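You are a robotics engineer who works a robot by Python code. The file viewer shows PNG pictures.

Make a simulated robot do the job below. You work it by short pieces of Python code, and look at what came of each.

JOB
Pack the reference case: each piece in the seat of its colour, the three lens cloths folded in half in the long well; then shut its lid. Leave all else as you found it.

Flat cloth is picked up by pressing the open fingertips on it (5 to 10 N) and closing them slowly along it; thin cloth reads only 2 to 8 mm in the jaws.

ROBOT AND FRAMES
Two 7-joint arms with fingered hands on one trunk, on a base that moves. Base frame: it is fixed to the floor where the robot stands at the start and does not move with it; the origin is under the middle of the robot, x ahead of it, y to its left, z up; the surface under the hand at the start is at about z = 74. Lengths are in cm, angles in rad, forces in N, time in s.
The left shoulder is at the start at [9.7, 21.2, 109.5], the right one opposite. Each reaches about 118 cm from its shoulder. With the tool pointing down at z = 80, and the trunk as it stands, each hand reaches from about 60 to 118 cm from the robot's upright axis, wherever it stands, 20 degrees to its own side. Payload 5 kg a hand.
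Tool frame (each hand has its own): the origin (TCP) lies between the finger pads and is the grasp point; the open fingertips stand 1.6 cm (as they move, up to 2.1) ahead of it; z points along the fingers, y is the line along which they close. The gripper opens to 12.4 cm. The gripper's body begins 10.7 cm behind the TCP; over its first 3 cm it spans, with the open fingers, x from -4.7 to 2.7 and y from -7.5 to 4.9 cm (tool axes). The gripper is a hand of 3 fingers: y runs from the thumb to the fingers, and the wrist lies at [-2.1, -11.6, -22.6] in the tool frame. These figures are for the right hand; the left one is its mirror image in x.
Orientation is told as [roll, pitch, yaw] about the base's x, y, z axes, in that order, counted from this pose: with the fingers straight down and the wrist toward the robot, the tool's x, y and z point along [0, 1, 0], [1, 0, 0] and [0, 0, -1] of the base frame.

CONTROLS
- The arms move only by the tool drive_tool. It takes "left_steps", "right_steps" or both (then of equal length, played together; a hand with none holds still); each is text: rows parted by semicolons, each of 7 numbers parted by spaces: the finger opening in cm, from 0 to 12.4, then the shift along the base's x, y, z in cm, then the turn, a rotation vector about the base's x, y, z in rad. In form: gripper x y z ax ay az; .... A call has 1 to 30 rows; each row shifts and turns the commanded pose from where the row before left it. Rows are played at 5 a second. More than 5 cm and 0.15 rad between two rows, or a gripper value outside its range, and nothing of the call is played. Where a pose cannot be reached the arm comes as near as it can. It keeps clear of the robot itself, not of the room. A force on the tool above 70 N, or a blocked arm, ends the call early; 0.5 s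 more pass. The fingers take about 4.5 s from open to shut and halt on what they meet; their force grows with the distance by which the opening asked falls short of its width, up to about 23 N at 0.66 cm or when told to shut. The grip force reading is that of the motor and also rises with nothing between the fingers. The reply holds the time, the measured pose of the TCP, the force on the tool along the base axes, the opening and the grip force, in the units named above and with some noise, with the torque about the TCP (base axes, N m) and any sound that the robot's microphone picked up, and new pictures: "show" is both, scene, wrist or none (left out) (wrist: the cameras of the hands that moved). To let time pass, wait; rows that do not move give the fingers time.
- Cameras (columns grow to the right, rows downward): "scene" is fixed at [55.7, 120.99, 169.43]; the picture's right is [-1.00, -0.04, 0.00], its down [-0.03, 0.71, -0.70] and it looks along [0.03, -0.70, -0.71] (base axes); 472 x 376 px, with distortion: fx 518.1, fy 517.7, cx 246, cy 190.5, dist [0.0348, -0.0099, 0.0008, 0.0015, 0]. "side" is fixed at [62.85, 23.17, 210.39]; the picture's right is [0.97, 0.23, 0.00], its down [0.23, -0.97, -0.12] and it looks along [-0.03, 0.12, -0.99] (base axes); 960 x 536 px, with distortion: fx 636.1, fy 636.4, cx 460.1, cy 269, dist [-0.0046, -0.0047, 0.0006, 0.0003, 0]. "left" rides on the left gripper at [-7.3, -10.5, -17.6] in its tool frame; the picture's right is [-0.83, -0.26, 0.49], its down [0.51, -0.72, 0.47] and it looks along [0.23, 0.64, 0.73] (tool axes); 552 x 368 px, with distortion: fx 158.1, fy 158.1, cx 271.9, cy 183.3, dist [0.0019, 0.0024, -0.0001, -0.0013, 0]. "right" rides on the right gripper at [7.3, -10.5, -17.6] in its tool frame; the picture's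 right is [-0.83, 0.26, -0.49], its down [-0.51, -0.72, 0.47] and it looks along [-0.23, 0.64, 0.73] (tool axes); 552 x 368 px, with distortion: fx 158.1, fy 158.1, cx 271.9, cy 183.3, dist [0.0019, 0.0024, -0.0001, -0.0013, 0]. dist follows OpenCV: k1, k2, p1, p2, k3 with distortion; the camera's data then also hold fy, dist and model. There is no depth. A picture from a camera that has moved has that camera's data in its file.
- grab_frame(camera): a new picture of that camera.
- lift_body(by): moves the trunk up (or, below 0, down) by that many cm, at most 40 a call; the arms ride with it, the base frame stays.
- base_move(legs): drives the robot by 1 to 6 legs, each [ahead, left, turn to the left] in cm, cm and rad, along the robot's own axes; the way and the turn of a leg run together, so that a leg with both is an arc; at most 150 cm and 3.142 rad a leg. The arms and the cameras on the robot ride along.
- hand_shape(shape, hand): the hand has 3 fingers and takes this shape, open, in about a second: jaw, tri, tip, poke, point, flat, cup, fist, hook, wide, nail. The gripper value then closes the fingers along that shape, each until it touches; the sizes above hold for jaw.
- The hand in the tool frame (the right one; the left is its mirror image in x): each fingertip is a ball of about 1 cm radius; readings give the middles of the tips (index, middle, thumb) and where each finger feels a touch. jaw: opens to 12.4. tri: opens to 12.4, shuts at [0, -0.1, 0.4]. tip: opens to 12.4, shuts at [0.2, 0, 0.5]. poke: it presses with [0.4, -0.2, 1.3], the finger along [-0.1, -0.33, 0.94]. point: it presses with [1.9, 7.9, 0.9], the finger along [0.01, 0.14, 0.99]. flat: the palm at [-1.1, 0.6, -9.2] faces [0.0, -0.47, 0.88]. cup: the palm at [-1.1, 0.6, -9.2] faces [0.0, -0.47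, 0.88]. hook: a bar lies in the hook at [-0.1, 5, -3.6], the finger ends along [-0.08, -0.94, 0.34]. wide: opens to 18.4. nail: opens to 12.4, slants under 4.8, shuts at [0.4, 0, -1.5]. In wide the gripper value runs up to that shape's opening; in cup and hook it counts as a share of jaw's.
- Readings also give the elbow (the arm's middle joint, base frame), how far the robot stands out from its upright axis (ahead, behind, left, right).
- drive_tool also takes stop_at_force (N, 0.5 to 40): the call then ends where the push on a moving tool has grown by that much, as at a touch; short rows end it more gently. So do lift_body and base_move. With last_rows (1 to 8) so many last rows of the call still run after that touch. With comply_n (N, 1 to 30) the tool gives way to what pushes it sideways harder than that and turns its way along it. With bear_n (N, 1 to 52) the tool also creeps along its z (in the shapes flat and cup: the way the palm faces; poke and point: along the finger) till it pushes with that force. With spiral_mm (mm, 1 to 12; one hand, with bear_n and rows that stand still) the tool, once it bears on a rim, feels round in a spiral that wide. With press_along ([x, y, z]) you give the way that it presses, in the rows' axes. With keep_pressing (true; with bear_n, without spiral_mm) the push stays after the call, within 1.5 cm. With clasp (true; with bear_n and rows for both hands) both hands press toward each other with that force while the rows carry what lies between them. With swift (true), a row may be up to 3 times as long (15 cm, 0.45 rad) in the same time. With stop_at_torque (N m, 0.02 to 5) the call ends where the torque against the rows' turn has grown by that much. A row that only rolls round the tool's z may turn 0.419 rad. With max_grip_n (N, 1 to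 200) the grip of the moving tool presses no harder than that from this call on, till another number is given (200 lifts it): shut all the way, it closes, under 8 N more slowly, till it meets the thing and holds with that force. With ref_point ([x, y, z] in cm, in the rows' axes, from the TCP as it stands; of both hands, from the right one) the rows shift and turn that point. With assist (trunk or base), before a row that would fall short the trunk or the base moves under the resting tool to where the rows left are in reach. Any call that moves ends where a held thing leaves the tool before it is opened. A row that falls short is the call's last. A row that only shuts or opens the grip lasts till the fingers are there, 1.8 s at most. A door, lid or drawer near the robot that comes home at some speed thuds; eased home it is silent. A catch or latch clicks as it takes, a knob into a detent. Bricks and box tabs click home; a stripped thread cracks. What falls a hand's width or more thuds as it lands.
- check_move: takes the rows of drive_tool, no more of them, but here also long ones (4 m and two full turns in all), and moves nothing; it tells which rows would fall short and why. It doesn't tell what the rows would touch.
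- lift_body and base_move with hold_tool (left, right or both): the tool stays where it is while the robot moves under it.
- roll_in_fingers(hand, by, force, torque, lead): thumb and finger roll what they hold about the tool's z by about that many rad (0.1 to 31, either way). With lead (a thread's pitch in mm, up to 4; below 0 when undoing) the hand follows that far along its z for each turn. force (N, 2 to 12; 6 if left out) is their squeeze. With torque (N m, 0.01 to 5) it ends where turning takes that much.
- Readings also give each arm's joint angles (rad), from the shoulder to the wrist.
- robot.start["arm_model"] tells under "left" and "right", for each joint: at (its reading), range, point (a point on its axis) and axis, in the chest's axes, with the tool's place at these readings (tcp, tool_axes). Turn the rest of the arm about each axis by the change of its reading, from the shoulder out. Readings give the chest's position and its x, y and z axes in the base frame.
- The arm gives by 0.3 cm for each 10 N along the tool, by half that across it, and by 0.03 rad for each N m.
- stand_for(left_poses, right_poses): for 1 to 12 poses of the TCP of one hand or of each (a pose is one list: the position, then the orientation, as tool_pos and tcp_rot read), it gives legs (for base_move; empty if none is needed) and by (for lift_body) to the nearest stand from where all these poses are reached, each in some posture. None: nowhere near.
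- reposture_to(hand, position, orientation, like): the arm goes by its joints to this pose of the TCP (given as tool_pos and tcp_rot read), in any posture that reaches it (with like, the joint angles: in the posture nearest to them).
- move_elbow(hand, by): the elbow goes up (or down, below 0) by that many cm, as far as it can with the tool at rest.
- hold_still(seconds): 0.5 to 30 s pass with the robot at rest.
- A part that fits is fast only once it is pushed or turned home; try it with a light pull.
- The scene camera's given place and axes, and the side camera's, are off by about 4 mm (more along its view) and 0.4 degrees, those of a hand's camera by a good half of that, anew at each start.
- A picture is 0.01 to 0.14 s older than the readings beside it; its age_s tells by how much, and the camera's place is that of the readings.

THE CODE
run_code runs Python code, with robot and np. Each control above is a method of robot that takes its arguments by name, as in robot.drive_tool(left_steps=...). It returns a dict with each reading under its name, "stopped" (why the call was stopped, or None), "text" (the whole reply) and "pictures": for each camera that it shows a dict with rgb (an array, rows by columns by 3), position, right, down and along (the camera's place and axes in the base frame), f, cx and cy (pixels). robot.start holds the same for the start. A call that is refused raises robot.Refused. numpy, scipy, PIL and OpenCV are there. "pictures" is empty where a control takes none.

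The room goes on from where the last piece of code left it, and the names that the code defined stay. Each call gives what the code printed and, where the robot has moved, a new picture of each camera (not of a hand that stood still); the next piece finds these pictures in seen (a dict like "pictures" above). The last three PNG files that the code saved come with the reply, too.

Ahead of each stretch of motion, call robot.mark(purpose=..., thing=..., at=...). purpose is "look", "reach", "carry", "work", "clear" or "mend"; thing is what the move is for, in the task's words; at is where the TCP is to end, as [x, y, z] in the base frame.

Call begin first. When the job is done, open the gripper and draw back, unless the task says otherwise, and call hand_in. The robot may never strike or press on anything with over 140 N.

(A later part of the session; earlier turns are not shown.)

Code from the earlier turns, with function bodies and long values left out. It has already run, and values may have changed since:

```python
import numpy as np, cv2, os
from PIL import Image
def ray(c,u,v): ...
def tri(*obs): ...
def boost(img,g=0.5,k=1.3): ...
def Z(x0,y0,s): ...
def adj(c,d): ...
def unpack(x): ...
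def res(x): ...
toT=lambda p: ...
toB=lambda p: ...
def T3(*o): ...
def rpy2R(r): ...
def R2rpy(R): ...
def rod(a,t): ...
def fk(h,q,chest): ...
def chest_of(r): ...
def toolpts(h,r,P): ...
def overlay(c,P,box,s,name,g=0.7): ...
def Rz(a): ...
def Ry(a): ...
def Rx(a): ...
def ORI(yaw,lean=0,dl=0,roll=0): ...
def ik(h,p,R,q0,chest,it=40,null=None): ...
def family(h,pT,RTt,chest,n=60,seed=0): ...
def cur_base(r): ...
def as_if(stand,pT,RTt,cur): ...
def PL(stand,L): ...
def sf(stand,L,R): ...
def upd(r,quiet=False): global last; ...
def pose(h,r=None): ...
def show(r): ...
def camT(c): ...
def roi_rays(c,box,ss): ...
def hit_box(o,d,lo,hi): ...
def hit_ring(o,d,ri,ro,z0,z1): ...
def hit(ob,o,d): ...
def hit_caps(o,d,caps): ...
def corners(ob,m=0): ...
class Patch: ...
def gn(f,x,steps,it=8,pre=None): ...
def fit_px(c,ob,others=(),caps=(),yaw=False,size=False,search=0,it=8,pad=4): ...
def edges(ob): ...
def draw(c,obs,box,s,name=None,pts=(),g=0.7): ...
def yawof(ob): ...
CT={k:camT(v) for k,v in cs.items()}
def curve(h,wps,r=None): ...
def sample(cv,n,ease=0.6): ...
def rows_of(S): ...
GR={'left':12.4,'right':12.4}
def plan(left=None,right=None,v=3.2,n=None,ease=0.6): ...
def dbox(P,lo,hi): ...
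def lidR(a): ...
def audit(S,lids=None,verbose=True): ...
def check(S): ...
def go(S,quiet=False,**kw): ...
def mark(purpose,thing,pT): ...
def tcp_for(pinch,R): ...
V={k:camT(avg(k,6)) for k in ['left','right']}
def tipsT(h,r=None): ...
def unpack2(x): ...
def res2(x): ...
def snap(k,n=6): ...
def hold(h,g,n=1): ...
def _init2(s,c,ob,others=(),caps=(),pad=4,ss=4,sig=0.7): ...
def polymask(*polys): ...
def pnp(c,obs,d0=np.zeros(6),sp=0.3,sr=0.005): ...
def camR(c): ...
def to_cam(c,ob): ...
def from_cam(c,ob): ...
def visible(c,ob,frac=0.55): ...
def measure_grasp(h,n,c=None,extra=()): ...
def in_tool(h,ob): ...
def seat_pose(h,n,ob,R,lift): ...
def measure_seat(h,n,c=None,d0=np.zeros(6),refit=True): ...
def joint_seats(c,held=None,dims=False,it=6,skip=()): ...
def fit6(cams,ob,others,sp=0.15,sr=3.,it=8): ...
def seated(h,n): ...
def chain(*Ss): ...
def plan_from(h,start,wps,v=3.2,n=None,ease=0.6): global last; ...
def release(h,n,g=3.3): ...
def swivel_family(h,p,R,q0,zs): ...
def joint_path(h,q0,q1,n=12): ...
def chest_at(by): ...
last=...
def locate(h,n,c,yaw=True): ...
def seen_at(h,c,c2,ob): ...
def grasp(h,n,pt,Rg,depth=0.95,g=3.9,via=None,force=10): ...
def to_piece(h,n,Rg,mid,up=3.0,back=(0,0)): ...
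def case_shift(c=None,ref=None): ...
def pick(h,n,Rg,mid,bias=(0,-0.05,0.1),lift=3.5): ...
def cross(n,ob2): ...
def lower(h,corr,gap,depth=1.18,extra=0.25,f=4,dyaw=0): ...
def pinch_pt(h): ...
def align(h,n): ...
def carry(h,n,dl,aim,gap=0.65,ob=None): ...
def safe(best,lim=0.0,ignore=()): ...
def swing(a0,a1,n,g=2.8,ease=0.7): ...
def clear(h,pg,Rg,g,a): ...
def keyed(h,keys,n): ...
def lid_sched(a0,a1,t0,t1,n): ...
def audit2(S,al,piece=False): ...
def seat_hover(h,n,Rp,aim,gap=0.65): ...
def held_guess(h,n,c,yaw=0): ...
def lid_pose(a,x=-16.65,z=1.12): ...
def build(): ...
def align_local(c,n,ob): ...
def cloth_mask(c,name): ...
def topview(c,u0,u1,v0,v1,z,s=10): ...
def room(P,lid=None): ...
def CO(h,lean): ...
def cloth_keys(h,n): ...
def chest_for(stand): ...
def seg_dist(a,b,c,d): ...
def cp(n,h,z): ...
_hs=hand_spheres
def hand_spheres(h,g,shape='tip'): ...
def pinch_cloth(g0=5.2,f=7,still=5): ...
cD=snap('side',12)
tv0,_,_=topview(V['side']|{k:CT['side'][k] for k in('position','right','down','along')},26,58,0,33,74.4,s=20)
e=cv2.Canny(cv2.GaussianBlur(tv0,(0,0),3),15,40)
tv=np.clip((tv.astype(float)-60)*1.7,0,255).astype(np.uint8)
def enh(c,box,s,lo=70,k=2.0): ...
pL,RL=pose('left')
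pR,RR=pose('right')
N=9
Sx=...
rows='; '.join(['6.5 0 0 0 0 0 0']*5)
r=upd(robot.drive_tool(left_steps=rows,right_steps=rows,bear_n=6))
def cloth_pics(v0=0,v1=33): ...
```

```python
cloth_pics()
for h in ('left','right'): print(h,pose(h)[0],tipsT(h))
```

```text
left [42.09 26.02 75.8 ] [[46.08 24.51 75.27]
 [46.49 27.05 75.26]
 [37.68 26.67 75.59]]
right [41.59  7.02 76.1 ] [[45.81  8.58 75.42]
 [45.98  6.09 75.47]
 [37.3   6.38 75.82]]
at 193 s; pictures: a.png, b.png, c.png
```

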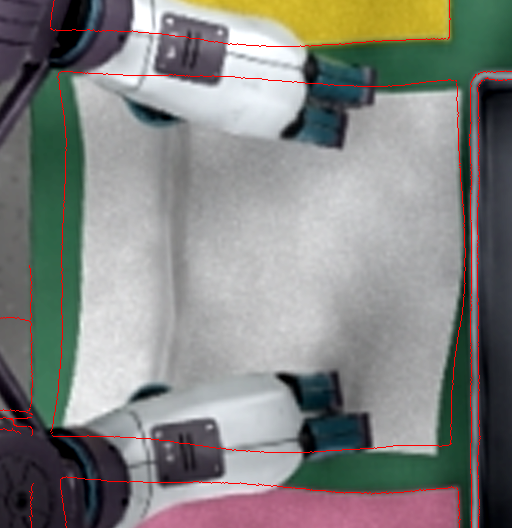

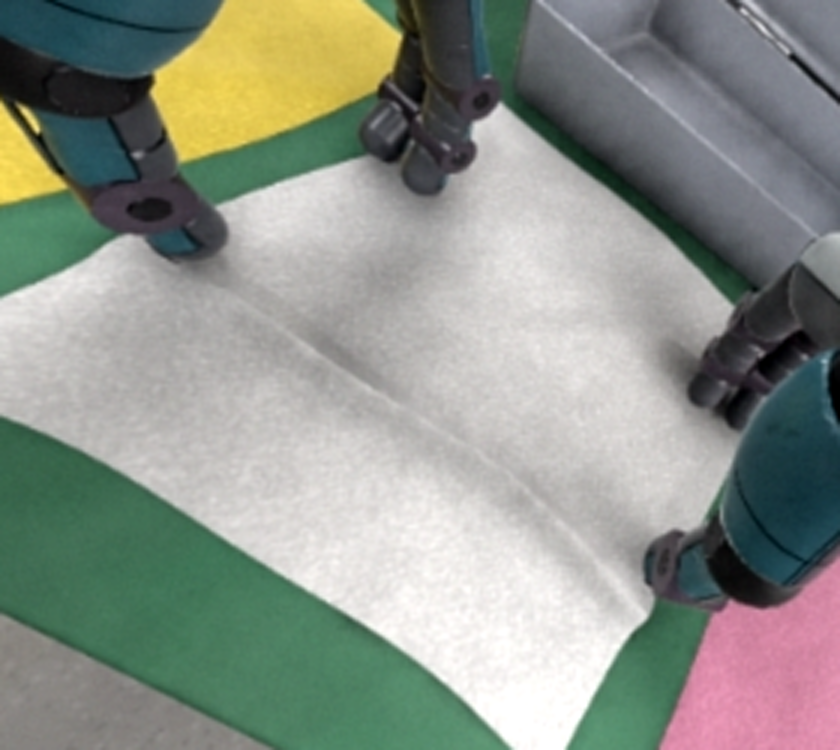

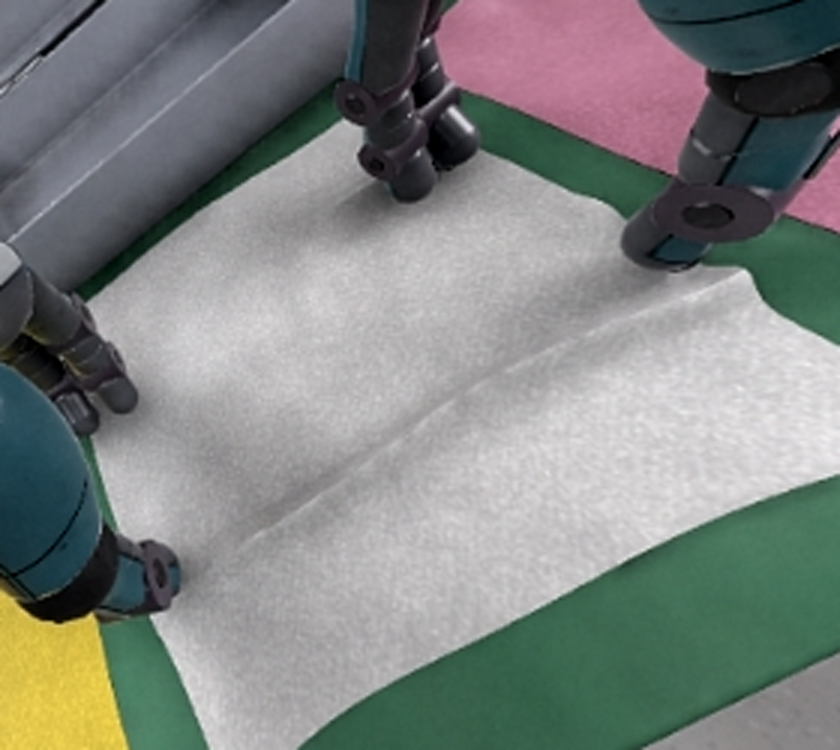

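```python
def level_rows(dl,g,n=2,still=3):
    rv=toB(np.array([0,-np.radians(dl)/n,0]))
    return '; '.join(['%.2f 0 0 0 %.4f %.4f %.4f'%(g,*rv)]*n+['%.2f 0 0 0 0 0 0'%g]*still)
def lean_of(h):
    p,R=pose(h);return np.degrees(np.arctan2(R[0,2],-R[2,2]))
def rep():
    for h in ('left','right'):
        print(h,pose(h)[0],'lean %.1f'%lean_of(h),'F',toT(last[h+'_contact_force']),'M',toT(last[h+'_moment']),'open',last[h+'_opening'],'grip',last[h+'_grip_force'],'touch',last[h+'_touch']);print('   tips',tipsT(h).round(2).tolist())
rep()
mark('work','white lens cloth',pose('left')[0])
r=robot.drive_tool(left_steps=level_rows(1.5,6.5),right_steps=level_rows(2.0,6.5),bear_n=7);upd(r,True);print(r['stopped']);rep()
```

```text
left [42.09 26.02 75.8 ] lean -1.3 F [-0.63  0.43  6.2 ] M [ 0.09 -0.18  0.04] open 6.44 grip 0.0 touch [[-1.38, 4.36, 1.64], None, None]
   tips [[46.08, 24.51, 75.27], [46.49, 27.05, 75.26], [37.68, 26.67, 75.59]]
right [41.59  7.02 76.1 ] lean -1.7 F [-2.39 -0.25  6.8 ] M [ 0.02 -0.34 -0.06] open 6.58 grip 0.2 touch [[1.36, 4.68, 1.61], None, None]
   tips [[45.81, 8.58, 75.42], [45.98, 6.09, 75.47], [37.3, 6.38, 75.82]]
None
left [42.1  26.03 75.69] lean 0.3 F [-1.65  0.42  7.  ] M [ 0.15 -0.17  0.09] open 6.46 grip 0.0 touch [[-1.27, 4.51, 1.6], None, None]
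   tips [[46.18, 24.64, 75.22], [46.36, 26.92, 75.24], [37.7, 26.68, 75.36]]
right [41.64  7.06 75.97] lean 0.1 F [-1.88  0.27  5.8 ] M [ 0.02 -0.27  0.01] open 6.47 grip 0.2 touch [[1.39, 4.52, 1.58], None, None]
   tips [[45.58, 8.55, 75.44], [46.02, 6.07, 75.5], [37.36, 6.43, 75.55]]
at 195 s; pictures: scene, side
```

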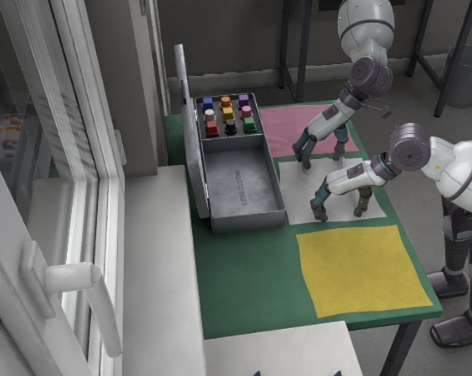

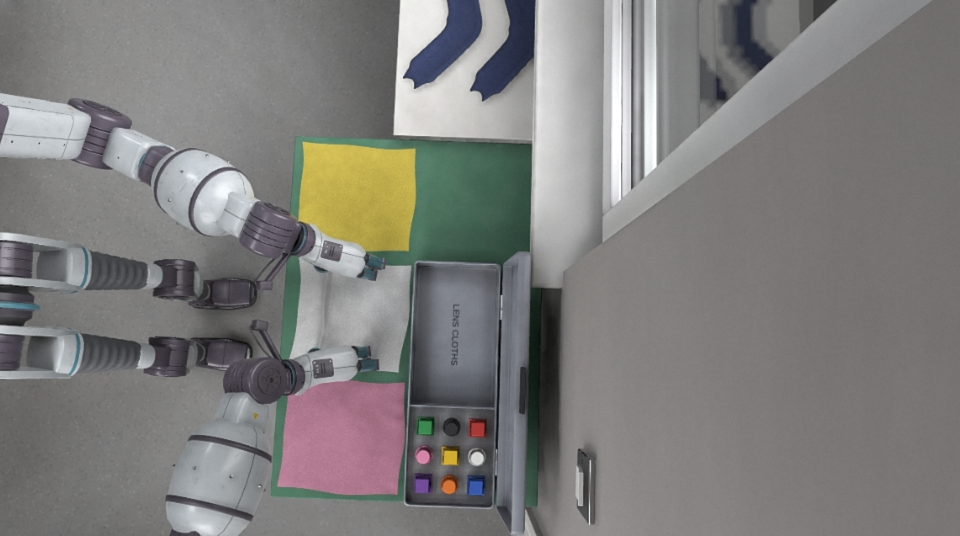

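```python
r=robot.drive_tool(left_steps=level_rows(0.9,6.5,1,2),right_steps=level_rows(1.0,6.5,1,2),bear_n=7);upd(r,True);print(r['stopped']);rep()
```

```text
None
left [42.07 25.98 75.72] lean 0.4 F [-1.72 -0.48  8.4 ] M [0.12 0.21 0.02] open 6.55 grip 0.0 touch [None, None, [-0.43, -4.86, 1.61]]
   tips [[46.15, 24.58, 75.26], [46.58, 26.94, 75.31], [37.89, 26.66, 75.19]]
right [41.61  7.08 75.93] lean 0.8 F [-2.    0.19  7.3 ] M [-0.1  -0.04 -0.07] open 6.47 grip 0.2 touch [[1.39, 4.52, 1.58], None, None]
   tips [[45.67, 8.45, 75.55], [46.0, 6.09, 75.52], [37.34, 6.44, 75.46]]
at 196 s; pictures: scene, side
```

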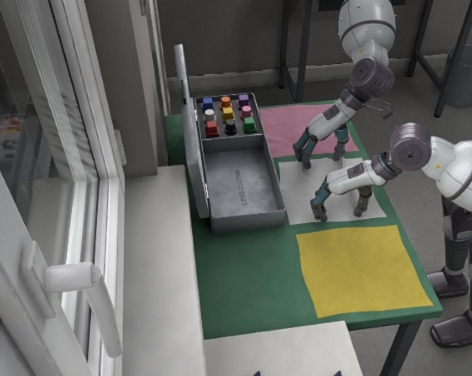

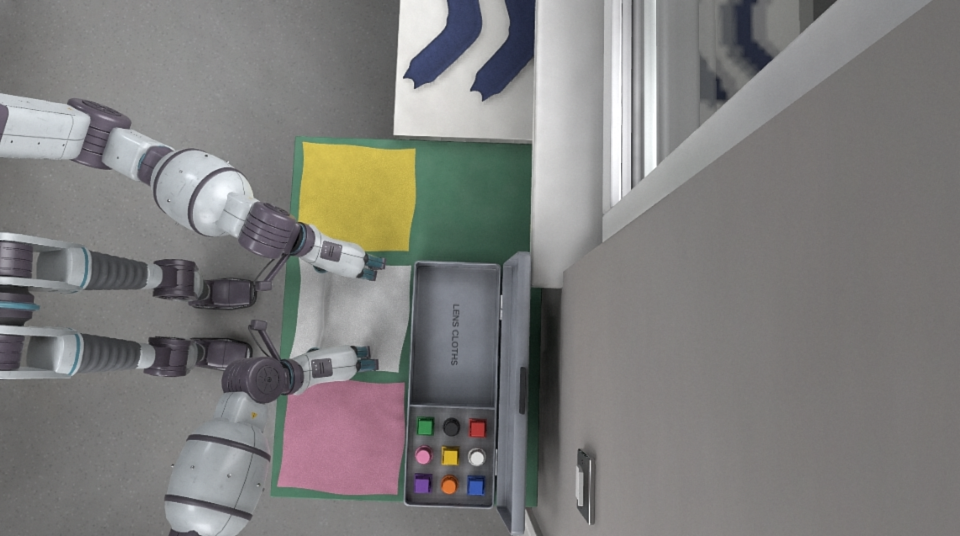

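```python
def close_rows(gs,dl=0.0,dz=0.0):
    out=[]
    for i,g in enumerate(gs):
        rv=toB(np.array([0,-np.radians(dl),0])) if i==0 else np.zeros(3)
        out.append('%.2f 0 0 %.3f %.4f %.4f %.4f'%(g,dz,*rv))
    return '; '.join(out)
gs=[6.5]+[float(x) for x in np.arange(6.15,3.3,-0.35)]
print(gs)
r=robot.drive_tool(left_steps=close_rows(gs,-0.35),right_steps=close_rows(gs),bear_n=6);GR.update(left=gs[-1],right=gs[-1]);upd(r,True);print(r['stopped']);rep()
cloth_pics()
```

```text
[6.5, 6.15, 5.800000000000001, 5.450000000000001, 5.100000000000001, 4.750000000000002, 4.400000000000002, 4.0500000000000025, 3.700000000000003, 3.350000000000003]
stopped in row 6 (left hand): the held thing left the tool; the commanded pose is now the measured one
left [42.14 25.99 75.74] lean 0.5 F [-0.76 -0.26  3.5 ] M [0.04 0.03 0.  ] open 4.84 grip 0.0 touch [[-1.29, 3.74, 1.75], None, None]
   tips [[45.57, 24.65, 75.28], [45.75, 27.14, 75.27], [38.66, 26.49, 75.43]]
right [41.8   7.01 75.85] lean 0.7 F [-0.51  0.51  2.6 ] M [-0.04 -0.16 -0.08] open 3.19 grip 7.6 touch [[1.28, 2.31, 1.51], None, None]
   tips [[43.98, 8.13, 75.51], [44.56, 5.91, 75.57], [39.94, 6.9, 75.56]]
at 199 s; pictures: scene, right, left, side, a.png, b.png, c.png
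```

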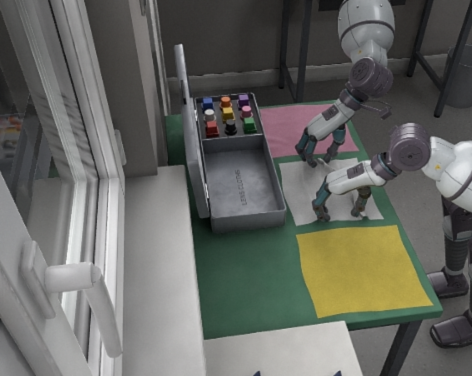

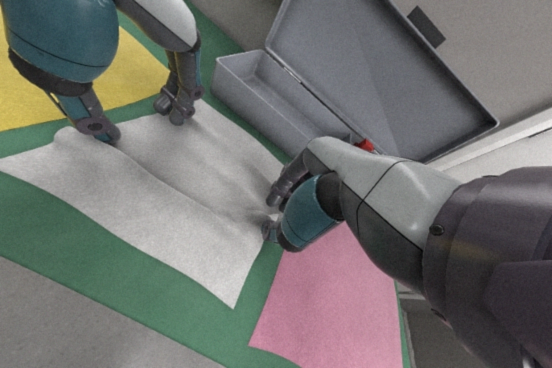

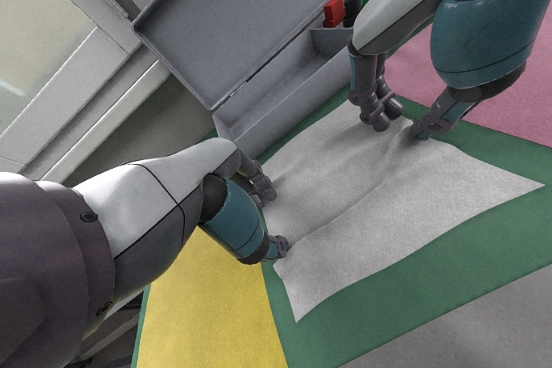

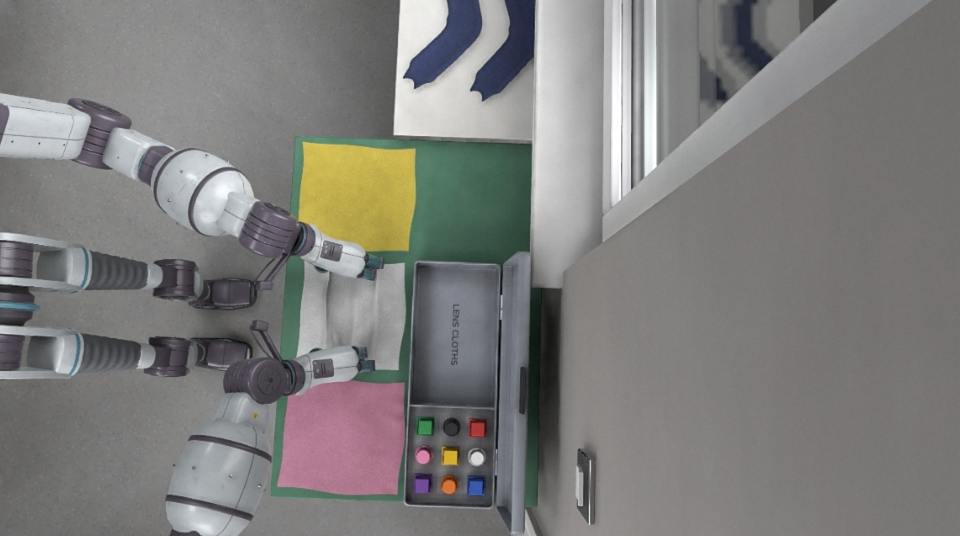

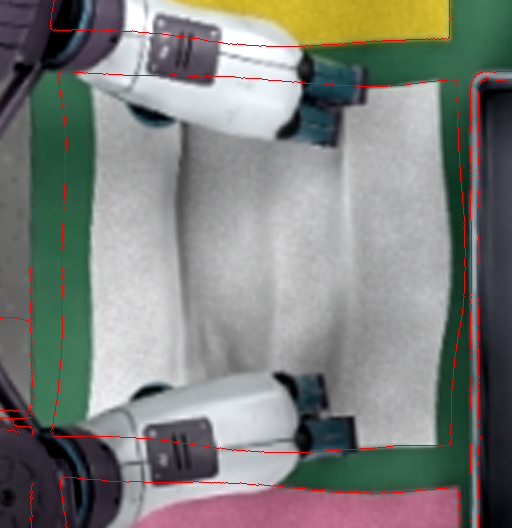

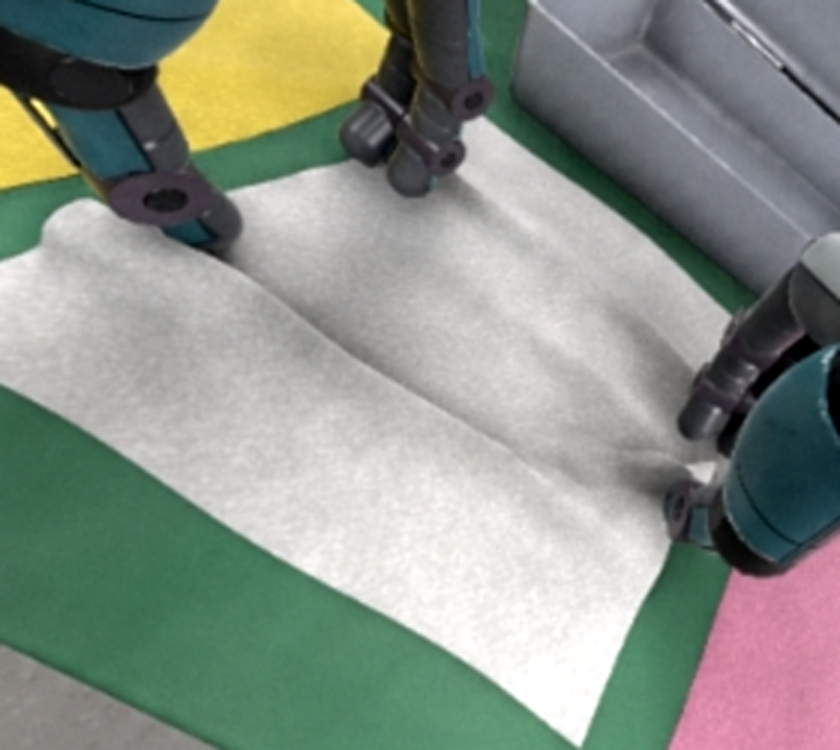

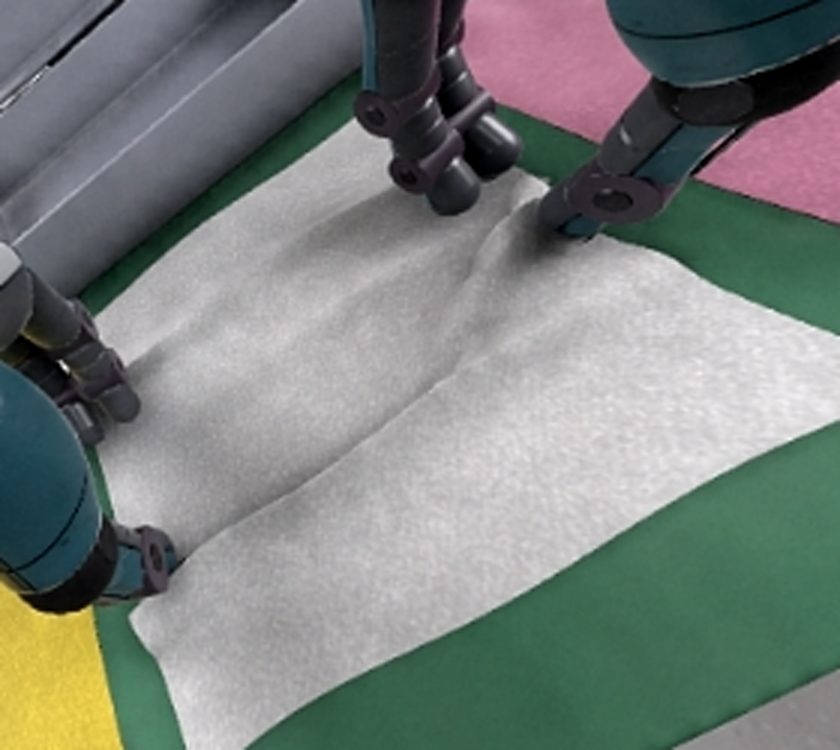

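```python
def rows2(spec):
    return '; '.join('%.2f 0 0 %.3f %.4f %.4f %.4f'%(g,dz,*toB(np.array([0,-np.radians(dl),0]))) for g,dz,dl in spec)
Ls=[(4.84,0,1.0)]+[(4.84,0,0)]*3+[(0,-0.03,0)]*10
Rs=[(3.2,0,0.3)]+[(3.2,0,0)]*3+[(0,-0.03,0)]*10
r=robot.drive_tool(left_steps=rows2(Ls),right_steps=rows2(Rs),bear_n=7,max_grip_n=7);GR.update(left=0.0,right=0.0);upd(r,True);print(r['stopped']);rep()
cloth_pics()
```

```text
None
left [42.   25.98 75.87] lean 1.3 F [-1.64 -1.62  8.2 ] M [0.   0.21 0.03] open 0.0 grip 6.4 touch [None, None, [-0.3, -1.91, 1.71]]
   tips [[42.3, 25.1, 75.41], [42.27, 27.49, 75.48], [40.7, 26.24, 75.4]]
right [41.57  7.05 76.05] lean 0.7 F [-3.92 -0.76  7.6 ] M [-0.03  0.11  0.  ] open 0.0 grip 7.0 touch [None, None, [0.47, -1.69, 1.68]]
   tips [[42.16, 7.94, 75.51], [41.94, 5.66, 75.58], [40.48, 6.87, 75.52]]
at 204 s; pictures: scene, right, left, side, a.png, b.png, c.png
```

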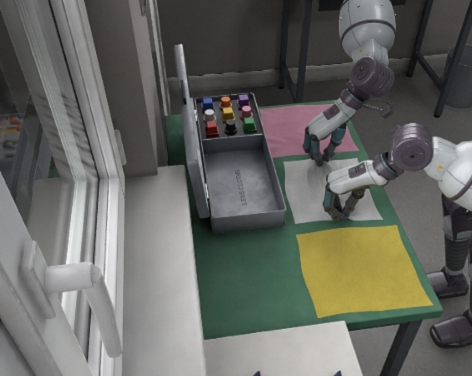

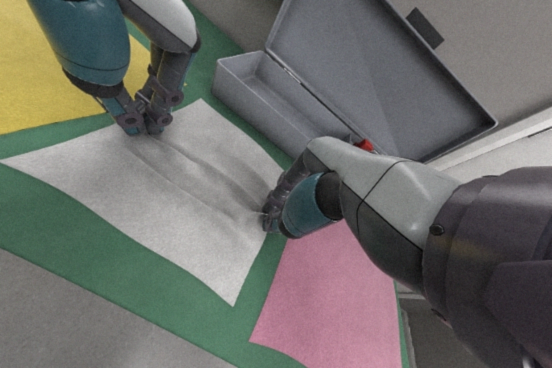

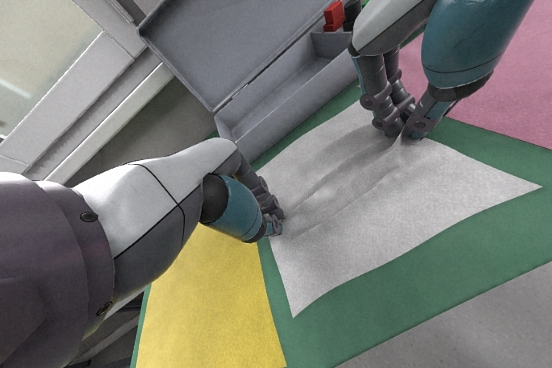

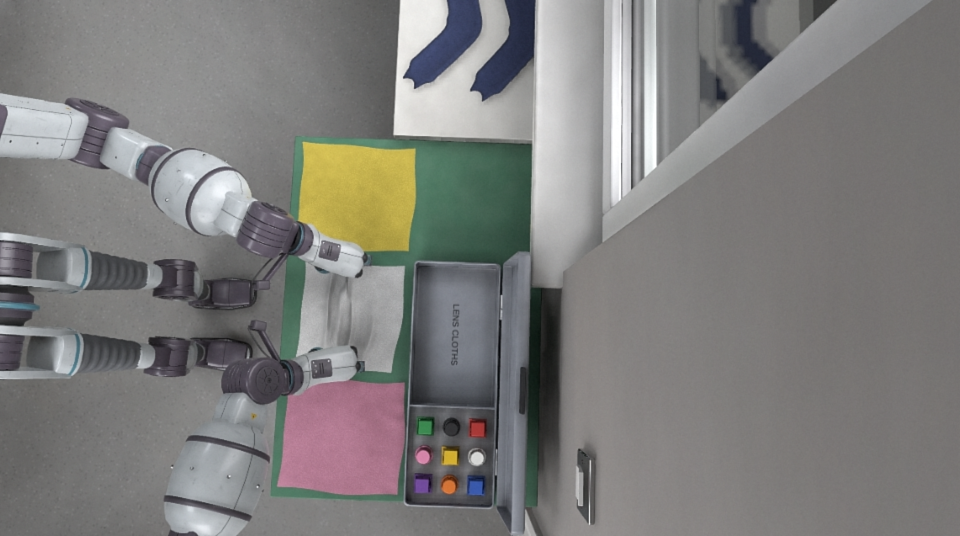

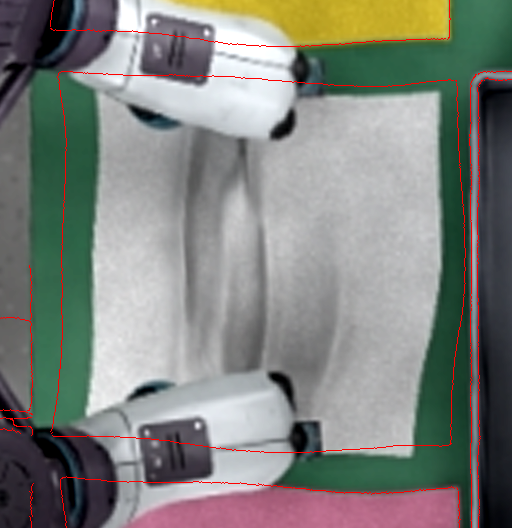

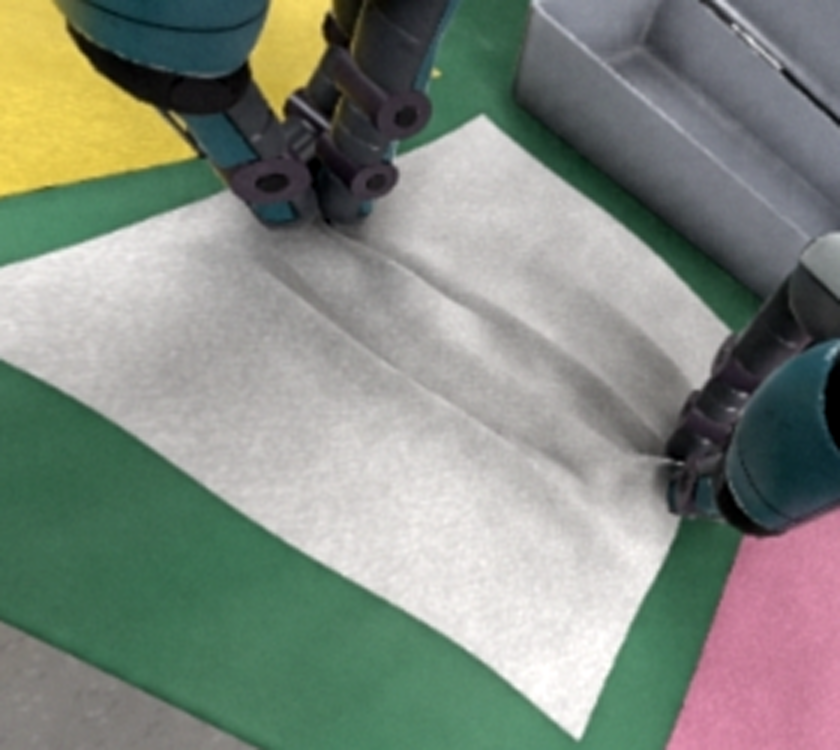

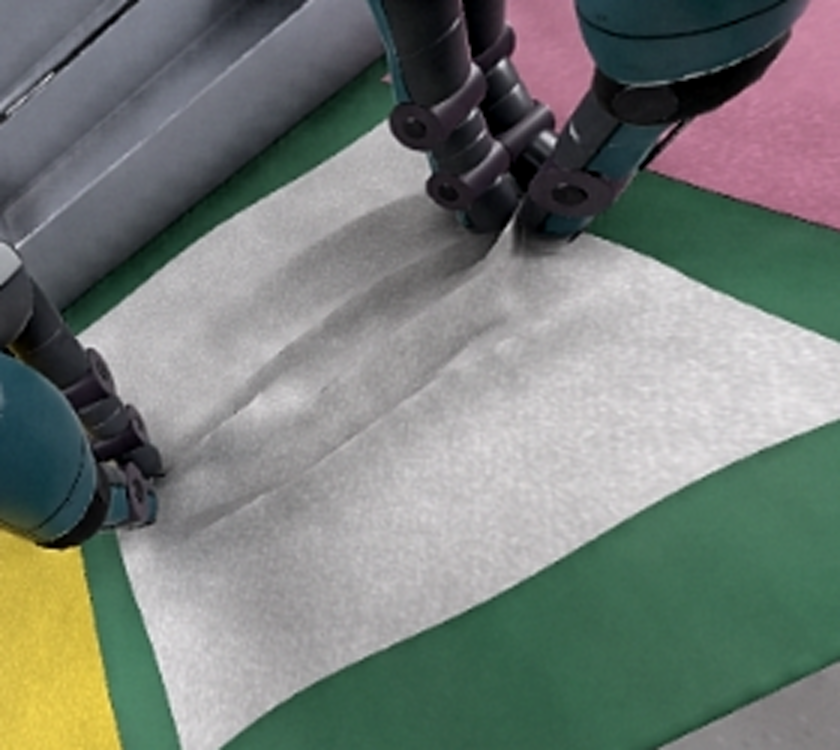

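```python
pL,RL=pose('left');pR,RR=pose('right')
S={'left':keyed('left',[(2,pL+[0,0,1.4],None,0),(5,pL+[0,-0.1,6.5],None,0)],5),'right':keyed('right',[(2,pR+[0,0,1.3],None,0),(5,pR+[0,0.1,6.3],None,0)],5)}
mark('carry','white lens cloth',[62.5,22.5,78.2])
r=go(S,True);print(r['stopped']);rep();cloth_pics()
```

```text
None
left [42.17 25.92 82.07] lean 1.5 F [ 0.16 -0.23 -0.2 ] M [0.02 0.01 0.  ] open 0.0 grip 7.1 touch [None, None, [-0.3, -1.91, 1.71]]
   tips [[42.41, 25.12, 81.6], [42.44, 27.42, 81.68], [40.88, 26.18, 81.6]]
right [41.75  7.16 82.05] lean 1.0 F [-0.2   0.55  0.3 ] M [-0.08 -0.   -0.05] open 0.0 grip 7.1 touch [None, None, [0.47, -1.69, 1.68]]
   tips [[42.46, 8.0, 81.65], [42.13, 5.77, 81.59], [40.67, 6.98, 81.51]]
at 206 s; pictures: scene, right, left, side, a.png, b.png, c.png
```

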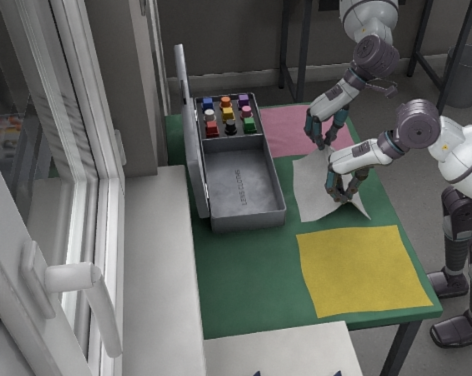

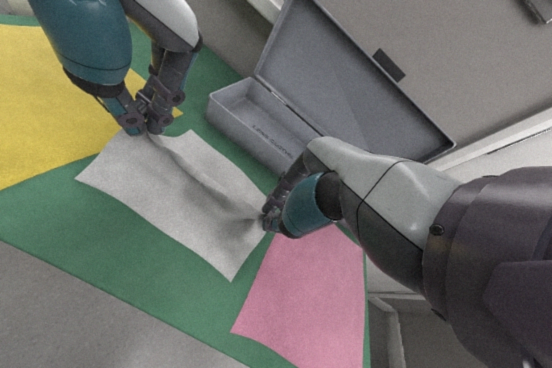

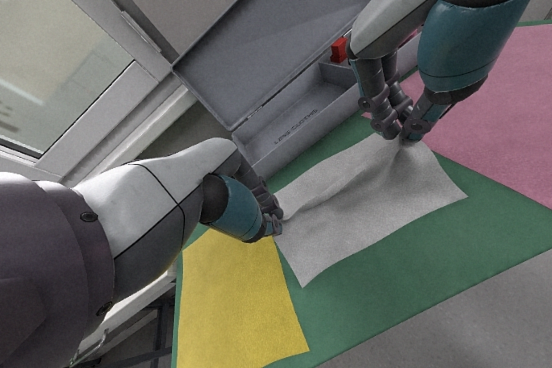

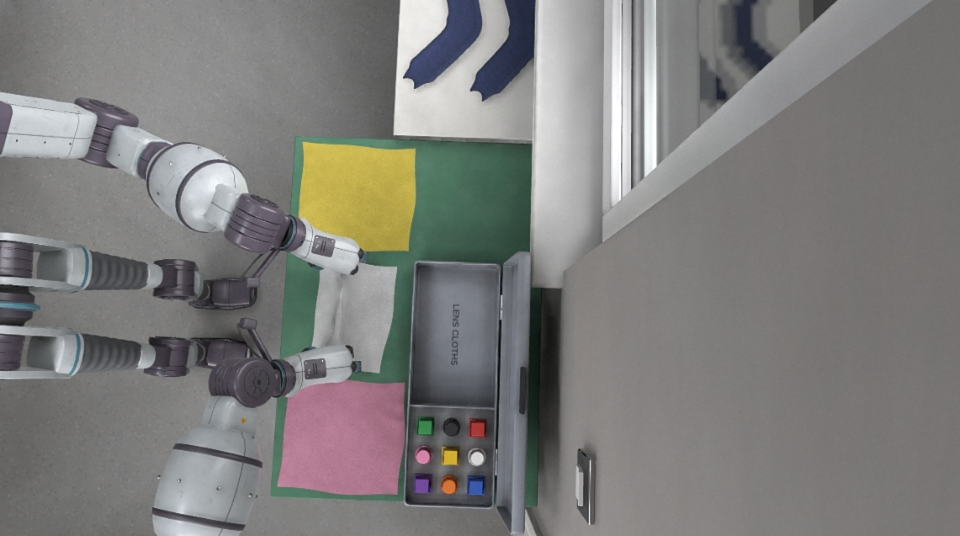

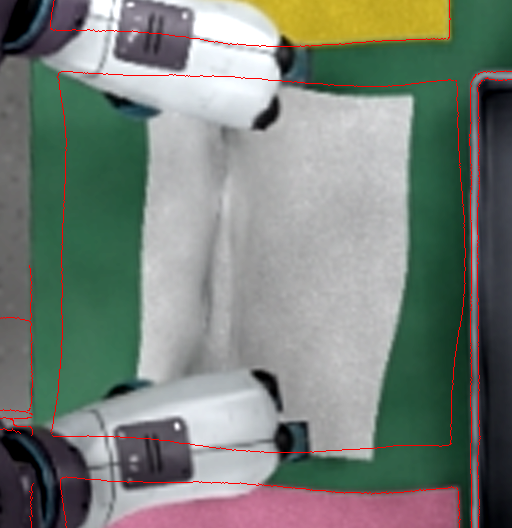

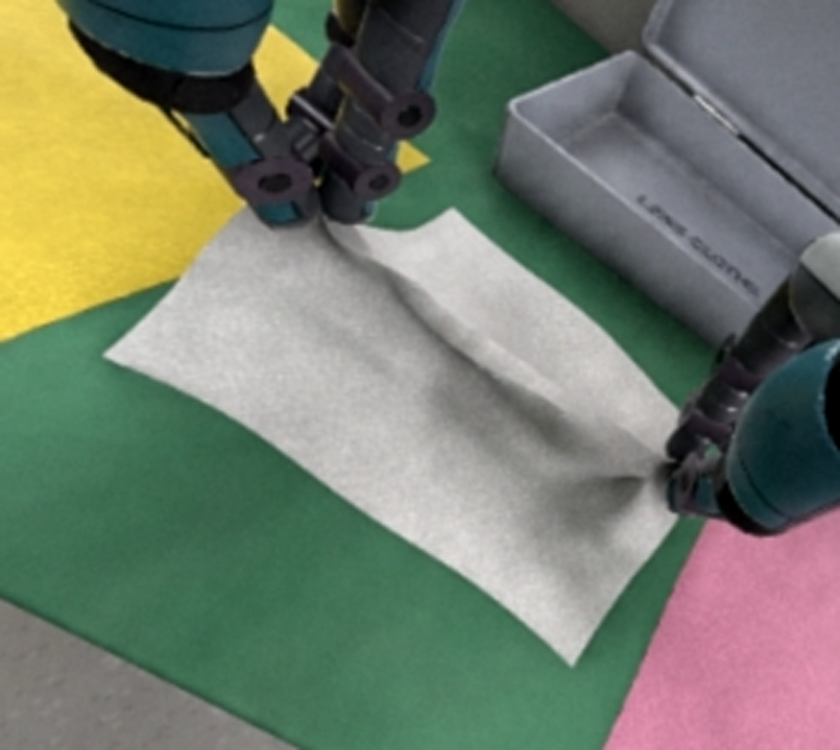

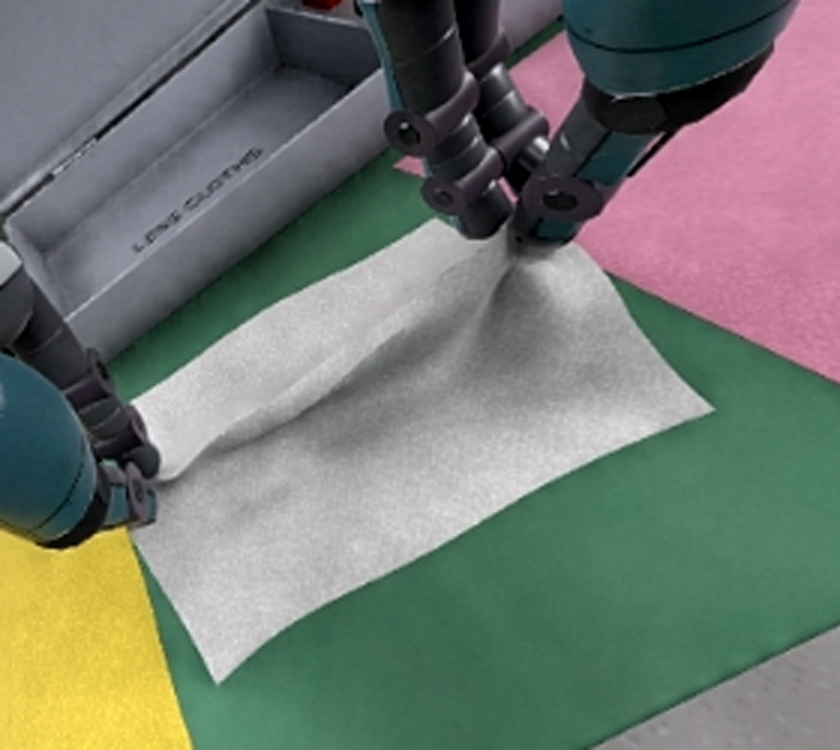

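```python
pL,RL=pose('left');pR,RR=pose('right')
SEP=pL[1]-pR[1];print(SEP)
def both(u,vc,z,lean,g=0.0,sep=None,du=0.2):
    sep=SEP if sep is None else sep
    return {'left':(np.array([u+du,vc+sep/2,z]),CO('left',lean),g),'right':(np.array([u-du,vc-sep/2,z]),CO('right',lean),g)}
def kb(keys,n):
    return {h:keyed(h,[(t,*w[h]) for t,w in keys],n) for h in ('left','right')}
S=kb([(4,both(42.2,16.2,88.5,4)),(9,both(46,14.0,95.0,12))],9)
print([rows_of(L)[1] for L in S.values()]);b=audit(S)
if safe(b):
    r=go(S,True);print(r['stopped']);rep();cloth_pics()
```

```text
18.756809646537647
[np.True_, np.True_]
left 9 rows; ik err 0.00 end q [ 0.4   0.27 -0.4   2.22  0.02 -1.46  0.36] end elbow [-0.08 47.34 89.97] min elbow z 89 {}
right 9 rows; ik err 0.00 end q [ 1.46  0.9  -1.71  2.24  0.27 -1.25  1.49] end elbow [ 19.93 -41.23 123.86] min elbow z 118 {}
None
left [46.15 23.39 94.97] lean 11.8 F [ 0.24 -0.35 -0.3 ] M [0.04 0.01 0.02] open 0.0 grip 6.8 touch [None, None, [-0.3, -1.91, 1.71]]
   tips [[46.48, 22.59, 94.55], [46.48, 24.9, 94.64], [44.96, 23.65, 94.27]]
right [45.79  4.57 94.92] lean 11.9 F [-0.65  0.84 -0.2 ] M [-0.11 -0.11 -0.11] open 0.0 grip 7.1 touch [None, None, [0.47, -1.69, 1.68]]
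   tips [[46.56, 5.41, 94.66], [46.25, 3.18, 94.53], [44.83, 4.39, 94.18]]
at 209 s; pictures: scene, right, left, side, a.png, b.png, c.png
```

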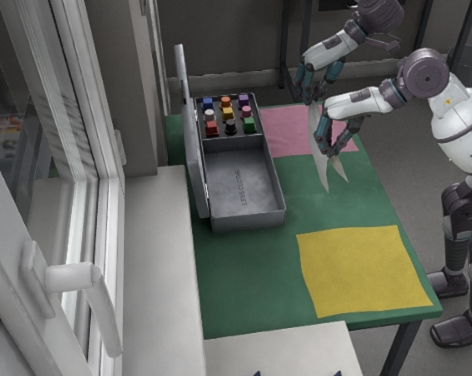

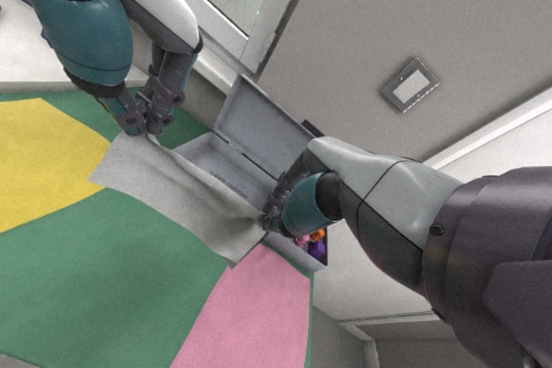

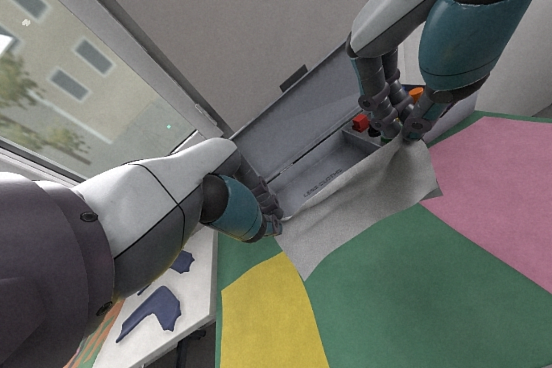

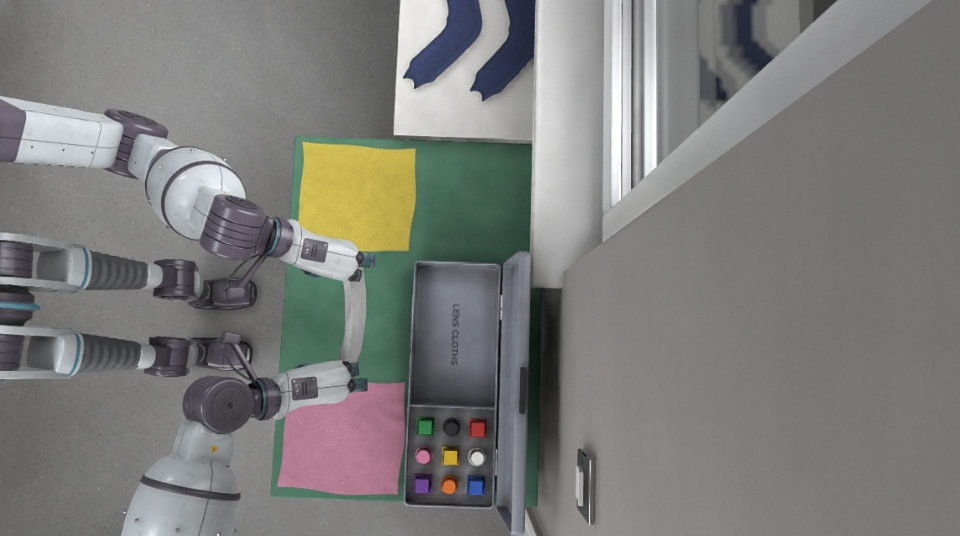

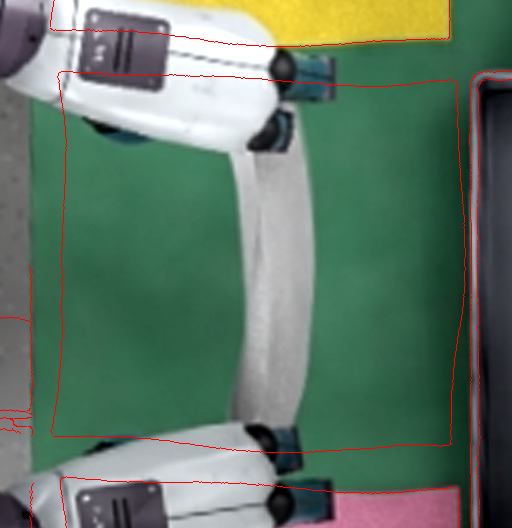

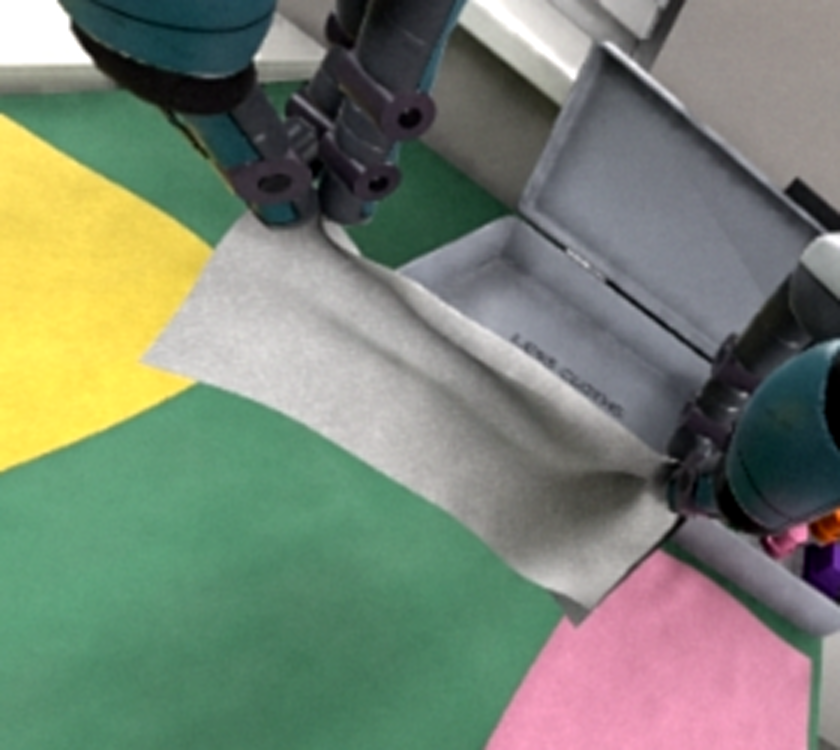

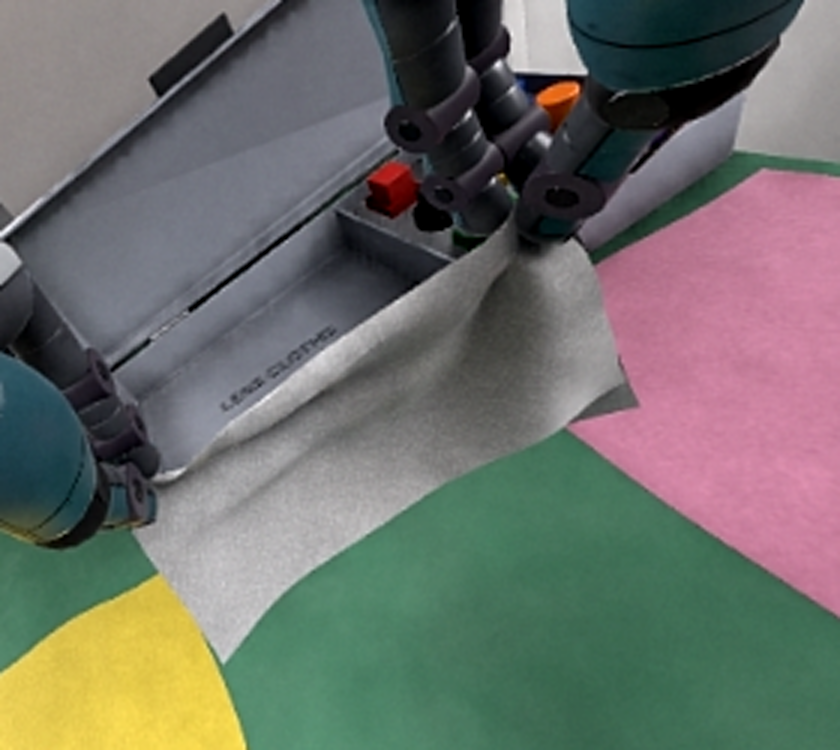

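```python
cL,cR,cS,cD=snap('left',4),snap('right',4),snap('scene',8),snap('side',4)
Image.fromarray(enh(cS,(280,70,390,210),7,20,1.3)).save('a.png')
```

```text
at 209 s; pictures: a.png
```

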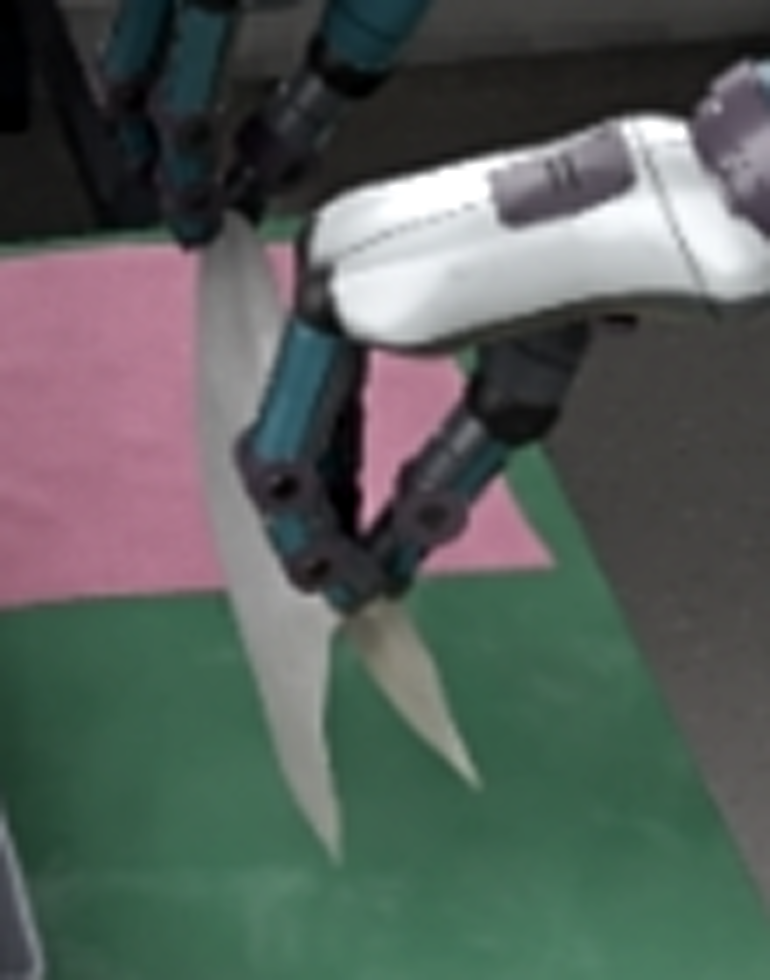

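```python
def eR(x,y): return (cR,40+(x+.5)/3-.5,60+(y+.5)/3-.5)
def eL(x,y): return (cL,230+(x+.5)/3-.5,60+(y+.5)/3-.5)
def eS(x,y): return (cS,280+(x+.5)/7-.5,70+(y+.5)/7-.5)
print('near-left',tri(eR(141,362),eL(225,664),eS(482,793)))
print('near-left (hands)',tri(eR(141,362),eL(225,664)))
print('near-right',tri(eR(563,596),eL(622,380)))
print('far-right',tri(eR(578,626),eL(639,405)))
o,d=ray(*eS(339,868))
for v in (24,25,26): print('far-left',o+d*(v-o[1])/d[1])
```

```text
near-left (array([41.23, 25.94, 85.18]), [0.15, 0.16, 0.08])
near-left (hands) (array([40.87, 25.46, 86.15]), [0.07, 0.07])
near-right (array([40.17,  6.4 , 90.23]), [0.07, 0.07])
far-right (array([41.52,  4.01, 85.  ]), [0.32, 0.32])
far-left [44.95 24.   80.15]
far-left [45.35 25.   81.22]
far-left [45.74 26.   82.28]
at 209 s; pictures: none, as the robot has not moved
```

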